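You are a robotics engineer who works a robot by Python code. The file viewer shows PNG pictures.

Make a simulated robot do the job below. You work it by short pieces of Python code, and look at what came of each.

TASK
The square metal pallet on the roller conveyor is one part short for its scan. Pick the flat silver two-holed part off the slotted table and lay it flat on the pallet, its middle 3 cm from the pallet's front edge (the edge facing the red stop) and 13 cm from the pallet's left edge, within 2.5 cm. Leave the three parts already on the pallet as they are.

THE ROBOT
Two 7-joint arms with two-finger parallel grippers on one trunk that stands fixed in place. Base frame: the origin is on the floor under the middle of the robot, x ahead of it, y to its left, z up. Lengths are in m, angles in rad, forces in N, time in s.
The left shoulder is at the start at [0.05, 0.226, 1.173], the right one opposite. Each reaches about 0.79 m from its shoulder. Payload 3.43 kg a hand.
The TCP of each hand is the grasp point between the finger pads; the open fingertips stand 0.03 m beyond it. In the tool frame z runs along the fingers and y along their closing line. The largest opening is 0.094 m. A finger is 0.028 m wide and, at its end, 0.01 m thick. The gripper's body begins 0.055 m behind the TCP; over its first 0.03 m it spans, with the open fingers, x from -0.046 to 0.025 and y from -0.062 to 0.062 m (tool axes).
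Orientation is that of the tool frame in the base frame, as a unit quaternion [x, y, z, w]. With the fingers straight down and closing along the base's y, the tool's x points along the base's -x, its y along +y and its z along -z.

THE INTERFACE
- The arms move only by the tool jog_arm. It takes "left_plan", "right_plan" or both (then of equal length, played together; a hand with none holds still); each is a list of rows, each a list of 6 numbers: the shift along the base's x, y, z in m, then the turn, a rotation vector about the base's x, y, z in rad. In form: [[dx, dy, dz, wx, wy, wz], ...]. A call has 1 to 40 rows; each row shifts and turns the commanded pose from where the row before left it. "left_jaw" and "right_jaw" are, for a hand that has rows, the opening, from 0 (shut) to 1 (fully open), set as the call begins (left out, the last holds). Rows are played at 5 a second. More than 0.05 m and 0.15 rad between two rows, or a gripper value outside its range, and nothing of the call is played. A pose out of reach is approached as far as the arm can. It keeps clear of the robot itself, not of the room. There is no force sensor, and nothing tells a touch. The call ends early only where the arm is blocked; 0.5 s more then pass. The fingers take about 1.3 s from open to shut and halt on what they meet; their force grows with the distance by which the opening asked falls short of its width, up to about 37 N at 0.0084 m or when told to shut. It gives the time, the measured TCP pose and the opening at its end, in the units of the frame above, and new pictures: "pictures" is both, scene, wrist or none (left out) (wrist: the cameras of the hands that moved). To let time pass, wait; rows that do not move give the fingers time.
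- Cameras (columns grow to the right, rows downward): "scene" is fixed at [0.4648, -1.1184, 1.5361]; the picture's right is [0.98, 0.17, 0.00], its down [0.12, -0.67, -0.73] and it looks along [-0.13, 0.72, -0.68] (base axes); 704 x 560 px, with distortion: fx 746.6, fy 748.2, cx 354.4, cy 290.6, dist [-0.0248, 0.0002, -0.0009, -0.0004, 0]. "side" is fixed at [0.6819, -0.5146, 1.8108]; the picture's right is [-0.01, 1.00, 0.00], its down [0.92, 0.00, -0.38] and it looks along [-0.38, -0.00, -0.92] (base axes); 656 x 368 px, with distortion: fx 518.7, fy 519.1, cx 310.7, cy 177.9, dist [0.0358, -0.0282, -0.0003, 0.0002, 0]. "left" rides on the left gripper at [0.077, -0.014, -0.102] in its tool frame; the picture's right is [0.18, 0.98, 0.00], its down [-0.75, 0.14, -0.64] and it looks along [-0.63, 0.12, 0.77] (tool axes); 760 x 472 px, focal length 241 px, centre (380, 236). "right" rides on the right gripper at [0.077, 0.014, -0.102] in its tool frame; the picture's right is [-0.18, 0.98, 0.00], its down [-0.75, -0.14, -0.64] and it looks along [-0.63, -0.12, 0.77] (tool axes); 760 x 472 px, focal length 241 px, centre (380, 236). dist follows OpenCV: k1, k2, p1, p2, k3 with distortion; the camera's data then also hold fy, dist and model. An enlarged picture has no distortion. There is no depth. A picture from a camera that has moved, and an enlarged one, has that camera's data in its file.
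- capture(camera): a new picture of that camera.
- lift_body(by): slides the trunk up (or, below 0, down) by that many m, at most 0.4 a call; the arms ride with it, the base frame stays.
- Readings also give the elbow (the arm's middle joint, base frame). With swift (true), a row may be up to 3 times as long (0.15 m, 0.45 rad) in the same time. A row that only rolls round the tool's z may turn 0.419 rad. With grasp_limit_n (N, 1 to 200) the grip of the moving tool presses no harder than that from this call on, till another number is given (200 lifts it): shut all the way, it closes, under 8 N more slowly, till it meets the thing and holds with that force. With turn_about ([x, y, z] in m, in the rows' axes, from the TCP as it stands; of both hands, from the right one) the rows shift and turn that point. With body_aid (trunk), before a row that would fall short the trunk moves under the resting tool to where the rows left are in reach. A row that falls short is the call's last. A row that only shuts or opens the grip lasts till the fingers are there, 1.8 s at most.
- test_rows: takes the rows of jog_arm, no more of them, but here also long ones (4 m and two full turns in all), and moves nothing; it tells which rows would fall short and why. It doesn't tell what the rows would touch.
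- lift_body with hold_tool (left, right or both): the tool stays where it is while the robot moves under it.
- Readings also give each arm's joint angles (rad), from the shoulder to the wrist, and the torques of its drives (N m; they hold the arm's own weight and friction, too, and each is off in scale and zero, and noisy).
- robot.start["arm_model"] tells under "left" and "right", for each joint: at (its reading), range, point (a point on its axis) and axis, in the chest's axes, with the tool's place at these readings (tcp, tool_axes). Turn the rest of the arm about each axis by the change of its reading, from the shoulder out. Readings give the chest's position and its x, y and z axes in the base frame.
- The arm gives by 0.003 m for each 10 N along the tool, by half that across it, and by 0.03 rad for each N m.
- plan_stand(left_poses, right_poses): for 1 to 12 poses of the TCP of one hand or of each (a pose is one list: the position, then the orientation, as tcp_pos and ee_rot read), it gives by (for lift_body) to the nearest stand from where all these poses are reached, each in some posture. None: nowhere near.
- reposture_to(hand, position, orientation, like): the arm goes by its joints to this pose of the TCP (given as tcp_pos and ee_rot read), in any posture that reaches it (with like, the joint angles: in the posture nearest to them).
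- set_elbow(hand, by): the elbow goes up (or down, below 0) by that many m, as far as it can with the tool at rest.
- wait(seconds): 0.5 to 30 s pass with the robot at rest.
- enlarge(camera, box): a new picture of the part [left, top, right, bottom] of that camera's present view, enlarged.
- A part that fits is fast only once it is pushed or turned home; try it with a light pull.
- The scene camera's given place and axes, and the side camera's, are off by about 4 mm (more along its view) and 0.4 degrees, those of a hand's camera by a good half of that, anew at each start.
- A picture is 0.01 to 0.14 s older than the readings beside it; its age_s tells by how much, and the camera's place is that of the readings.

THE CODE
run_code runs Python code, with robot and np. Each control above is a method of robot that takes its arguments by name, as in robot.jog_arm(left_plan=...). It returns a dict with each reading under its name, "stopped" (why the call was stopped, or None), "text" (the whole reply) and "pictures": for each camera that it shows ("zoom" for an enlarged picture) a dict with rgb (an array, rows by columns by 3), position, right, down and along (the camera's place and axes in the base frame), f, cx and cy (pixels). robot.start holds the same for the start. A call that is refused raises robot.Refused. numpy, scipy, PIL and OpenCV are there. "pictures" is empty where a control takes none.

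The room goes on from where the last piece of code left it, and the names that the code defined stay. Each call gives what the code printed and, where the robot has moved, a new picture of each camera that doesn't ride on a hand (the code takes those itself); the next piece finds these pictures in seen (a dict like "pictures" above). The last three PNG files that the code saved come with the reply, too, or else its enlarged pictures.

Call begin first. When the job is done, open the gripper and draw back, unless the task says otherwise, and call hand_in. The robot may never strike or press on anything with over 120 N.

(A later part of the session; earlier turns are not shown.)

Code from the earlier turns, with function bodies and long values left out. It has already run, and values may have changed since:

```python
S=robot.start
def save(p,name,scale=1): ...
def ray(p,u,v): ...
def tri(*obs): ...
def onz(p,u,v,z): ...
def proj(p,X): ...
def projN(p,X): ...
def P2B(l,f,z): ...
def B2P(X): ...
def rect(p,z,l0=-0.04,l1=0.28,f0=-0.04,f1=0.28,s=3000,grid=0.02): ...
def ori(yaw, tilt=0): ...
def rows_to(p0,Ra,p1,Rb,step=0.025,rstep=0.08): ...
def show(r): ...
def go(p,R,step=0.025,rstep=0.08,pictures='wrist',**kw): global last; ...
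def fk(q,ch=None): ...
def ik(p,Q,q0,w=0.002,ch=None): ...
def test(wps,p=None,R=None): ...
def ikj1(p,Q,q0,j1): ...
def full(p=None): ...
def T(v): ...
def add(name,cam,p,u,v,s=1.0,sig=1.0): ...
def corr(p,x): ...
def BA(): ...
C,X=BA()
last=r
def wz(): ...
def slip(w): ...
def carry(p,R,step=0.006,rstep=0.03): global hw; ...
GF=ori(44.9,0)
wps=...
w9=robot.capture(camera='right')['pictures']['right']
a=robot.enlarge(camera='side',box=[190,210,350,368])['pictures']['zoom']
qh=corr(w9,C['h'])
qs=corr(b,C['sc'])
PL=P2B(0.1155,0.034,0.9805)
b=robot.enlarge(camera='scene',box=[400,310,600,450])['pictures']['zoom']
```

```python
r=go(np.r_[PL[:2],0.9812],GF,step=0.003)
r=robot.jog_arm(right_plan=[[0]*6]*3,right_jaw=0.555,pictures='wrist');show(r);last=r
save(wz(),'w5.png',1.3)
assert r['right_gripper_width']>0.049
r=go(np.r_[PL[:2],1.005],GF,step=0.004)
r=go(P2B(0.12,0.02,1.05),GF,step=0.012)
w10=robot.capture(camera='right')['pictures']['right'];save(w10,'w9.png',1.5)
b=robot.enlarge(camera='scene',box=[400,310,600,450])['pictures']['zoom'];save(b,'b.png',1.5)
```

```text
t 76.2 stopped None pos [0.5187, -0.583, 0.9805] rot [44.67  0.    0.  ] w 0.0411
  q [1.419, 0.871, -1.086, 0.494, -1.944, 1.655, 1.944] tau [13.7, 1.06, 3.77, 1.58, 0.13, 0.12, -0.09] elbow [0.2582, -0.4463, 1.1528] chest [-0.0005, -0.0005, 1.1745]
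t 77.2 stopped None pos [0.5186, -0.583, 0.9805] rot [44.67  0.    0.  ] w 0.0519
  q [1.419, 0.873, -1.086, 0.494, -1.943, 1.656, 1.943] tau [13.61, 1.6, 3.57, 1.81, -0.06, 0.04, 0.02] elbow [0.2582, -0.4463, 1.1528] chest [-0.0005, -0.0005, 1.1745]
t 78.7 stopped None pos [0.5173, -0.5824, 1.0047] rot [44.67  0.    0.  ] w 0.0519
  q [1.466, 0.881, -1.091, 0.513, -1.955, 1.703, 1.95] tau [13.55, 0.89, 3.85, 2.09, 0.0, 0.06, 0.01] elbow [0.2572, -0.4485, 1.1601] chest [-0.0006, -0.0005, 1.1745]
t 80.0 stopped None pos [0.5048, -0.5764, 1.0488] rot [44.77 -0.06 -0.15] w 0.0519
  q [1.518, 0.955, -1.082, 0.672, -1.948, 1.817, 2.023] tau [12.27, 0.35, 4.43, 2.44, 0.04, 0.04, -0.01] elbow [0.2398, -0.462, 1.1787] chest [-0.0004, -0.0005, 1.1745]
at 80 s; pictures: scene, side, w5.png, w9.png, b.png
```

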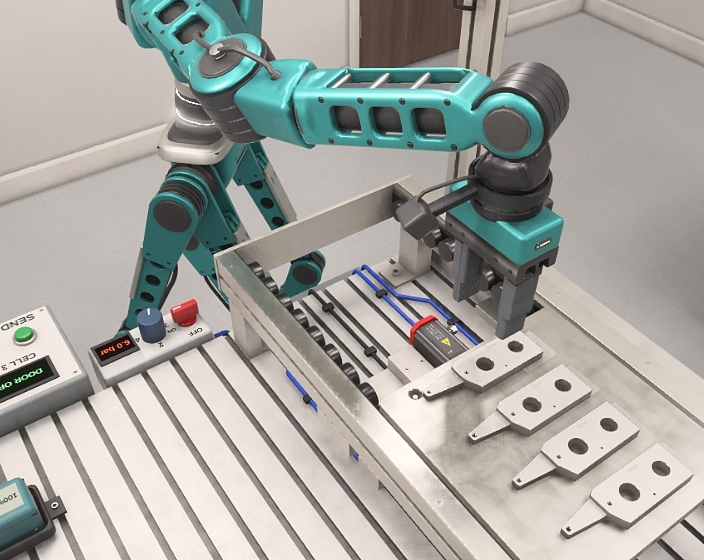

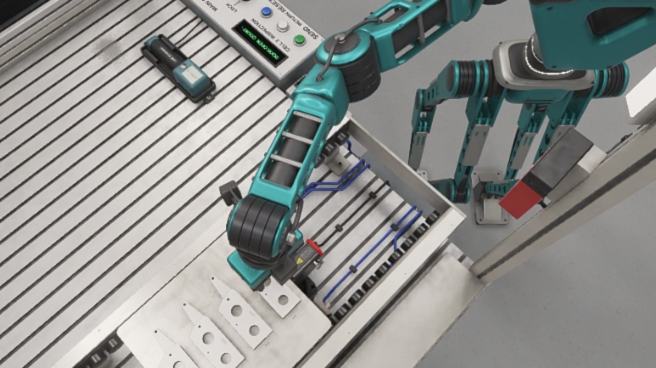

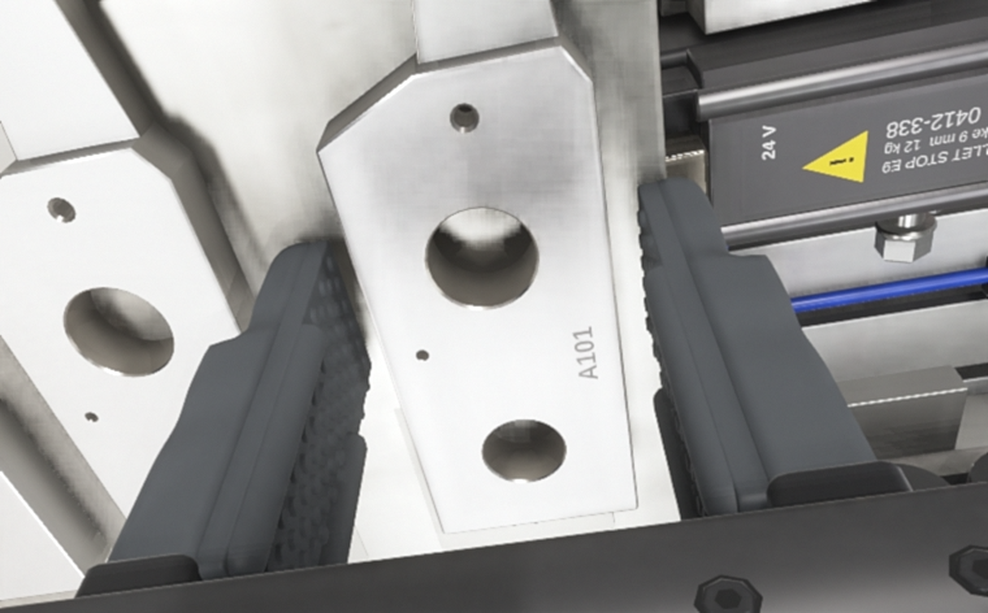

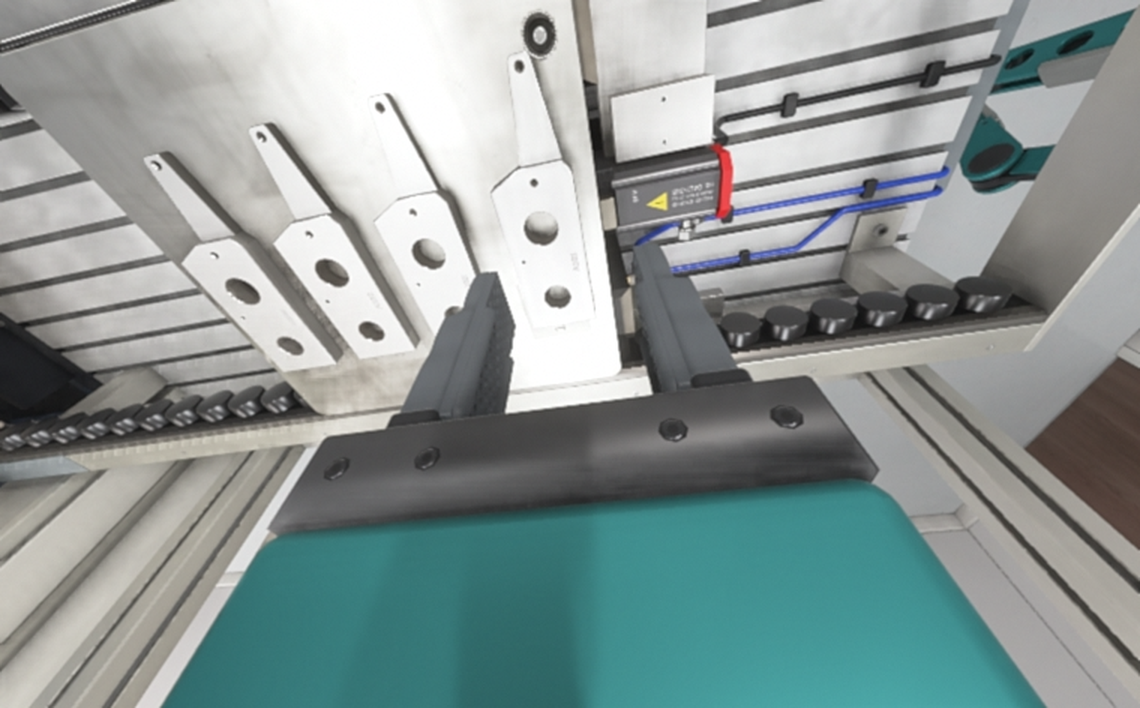

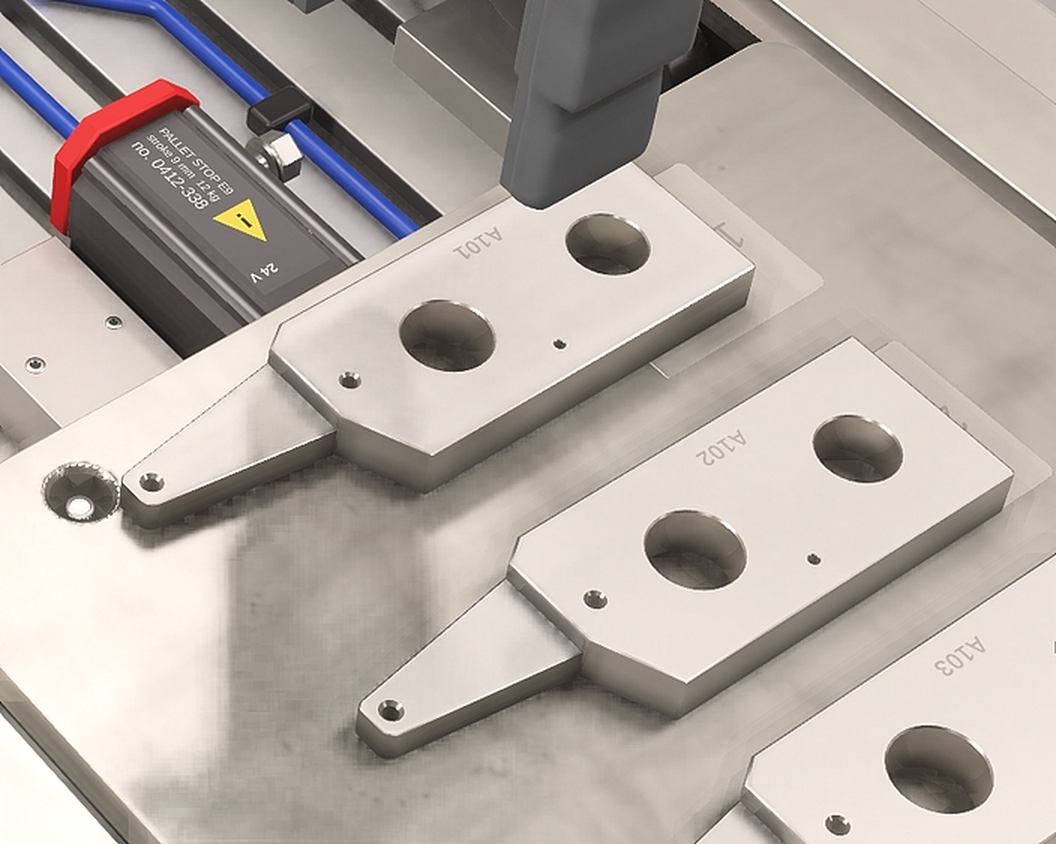

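```python
wps=[((0.40,-0.58,1.10),ori(35,0)),((0.25,-0.56,1.13),ori(10,0))]
t=test(wps);print(t)
assert 'every row' in t
r=go(*wps[0],step=0.02,right_jaw=1.0);r=go(*wps[1],step=0.025)
r=robot.wait(seconds=2)
zs2=robot.enlarge(camera='scene',box=[360,290,704,560])['pictures']['zoom']
zd2=robot.enlarge(camera='side',box=[100,200,350,368])['pictures']['zoom']
save(rect(corr(zd2,C['sd']),0.950,grid=0.01),'a.png')
s2=robot.capture(camera='scene')['pictures']['scene'];d2=robot.capture(camera='side')['pictures']['side']
save(np.uint8(0.5*s2['rgb']+0.5*S['pictures']['scene']['rgb']),'b.png',1.5)
save(np.uint8(0.5*d2['rgb']+0.5*S['pictures']['side']['rgb']),'c.png',1.5)
qh=corr(w10,C['h']);qs=corr(b,C['sc'])
for n,h,s in [('tip101',(518.5,66),(151,483)),('big101',(541,227),(447.5,335)),('s101',(557.5,296),(608,243)),('big102',(429,253),(695,550))]:
    P,e=tri((qh,h[0]/1.5,h[1]/1.5),(qs,s[0]/1.5,s[1]/1.5));print(n,B2P(P),e)
```

```text
every row is in reach
t 81.6 stopped None pos [0.3997, -0.5786, 1.1016] rot [34.91  0.1  -0.33] w 0.0943
  q [1.433, 1.344, -0.979, 1.244, -1.765, 1.988, 2.381] tau [8.64, 1.79, 5.76, 1.11, 0.08, 0.09, -0.04] elbow [0.1345, -0.5186, 1.1733] chest [-0.0003, -0.0004, 1.1745]
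t 83.5 stopped None pos [0.2491, -0.5596, 1.1279] rot [10.21 -0.21 -0.25] w 0.0943
  q [1.393, 1.855, -0.958, 1.749, -1.438, 1.993, 2.901] tau [2.41, 1.37, 6.01, -0.88, -0.06, 0.13, -0.05] elbow [-0.0154, -0.5199, 1.1942] chest [0.0008, 0.0008, 1.1722]
tip101 [0.1931 0.0265 0.9567] [0.0004, 0.0004]
big101 [0.1261 0.033  0.9615] [0.0003, 0.0003]
s101 [0.0835 0.0332 0.9615] [0.0003, 0.0003]
big102 [0.1234 0.0979 0.9605] [0.0001, 0.0001]
at 85 s; pictures: scene, side, a.png, b.png, c.png
```

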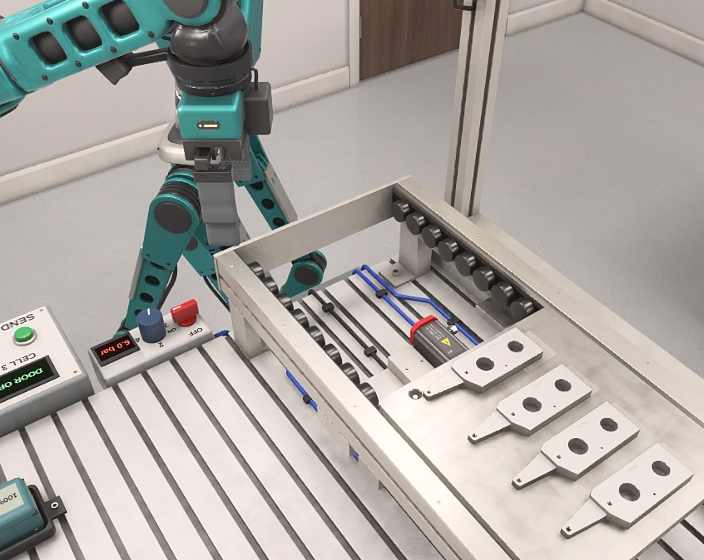

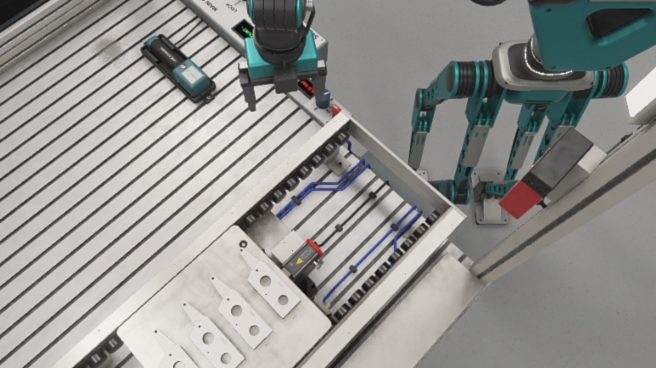

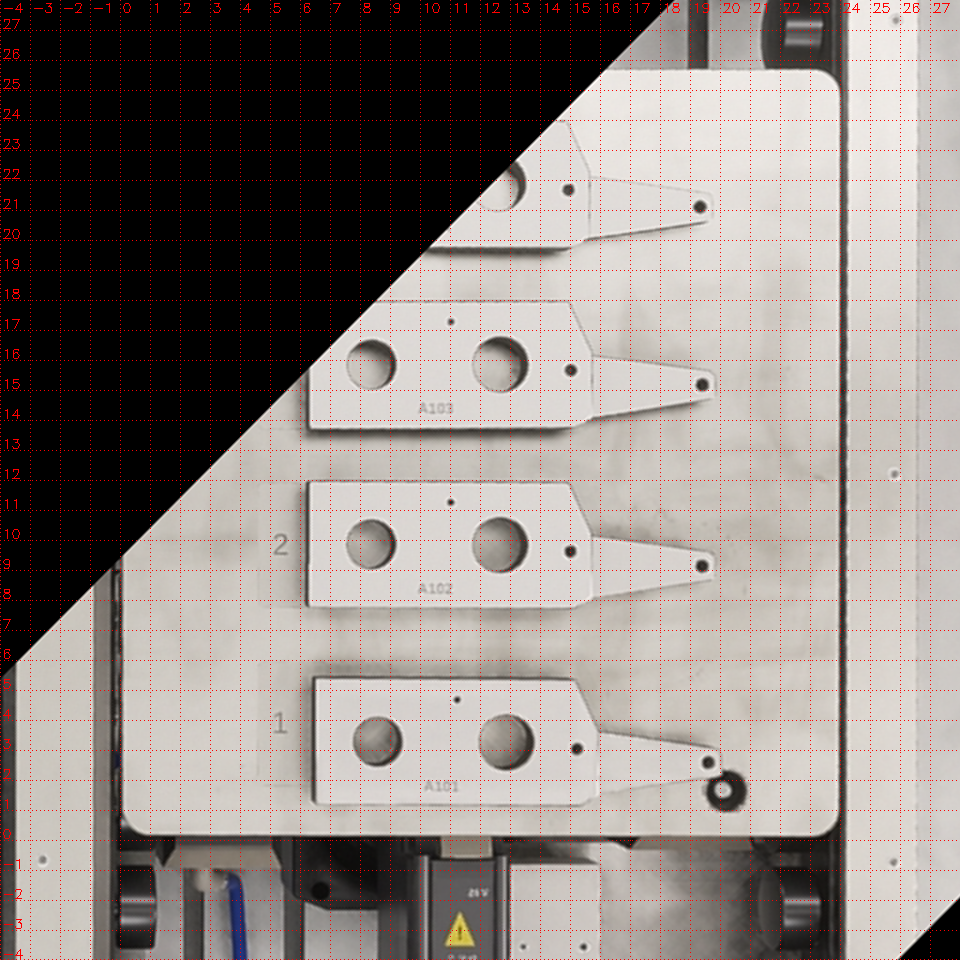

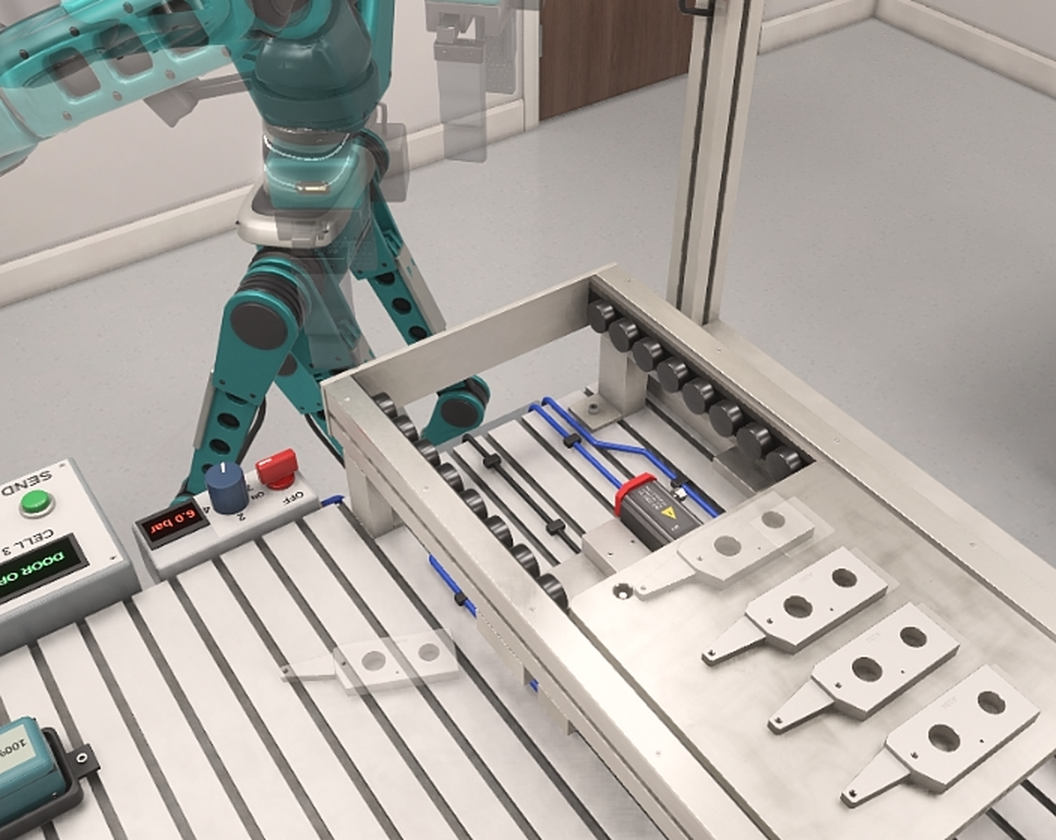

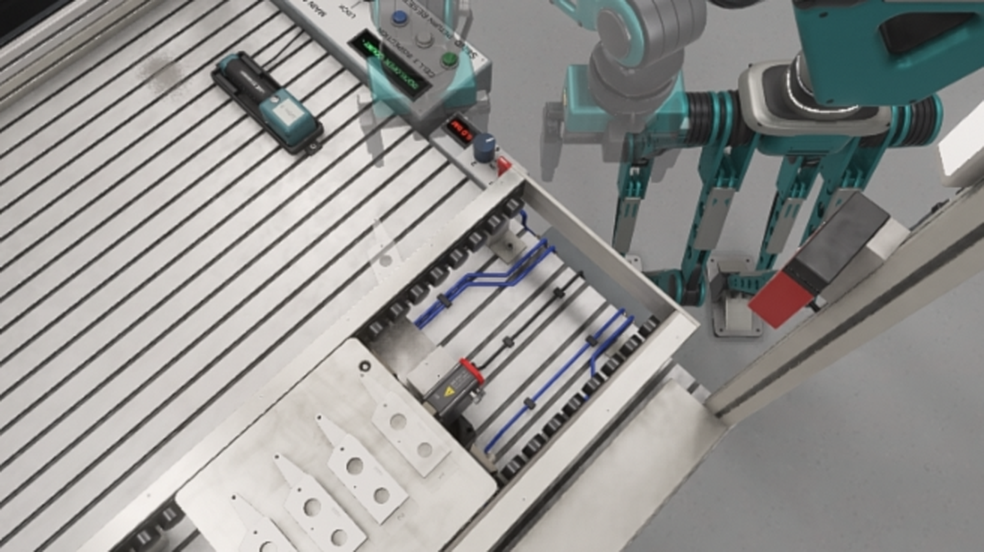

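Request:
hand_in()

```text
Handed in.
```

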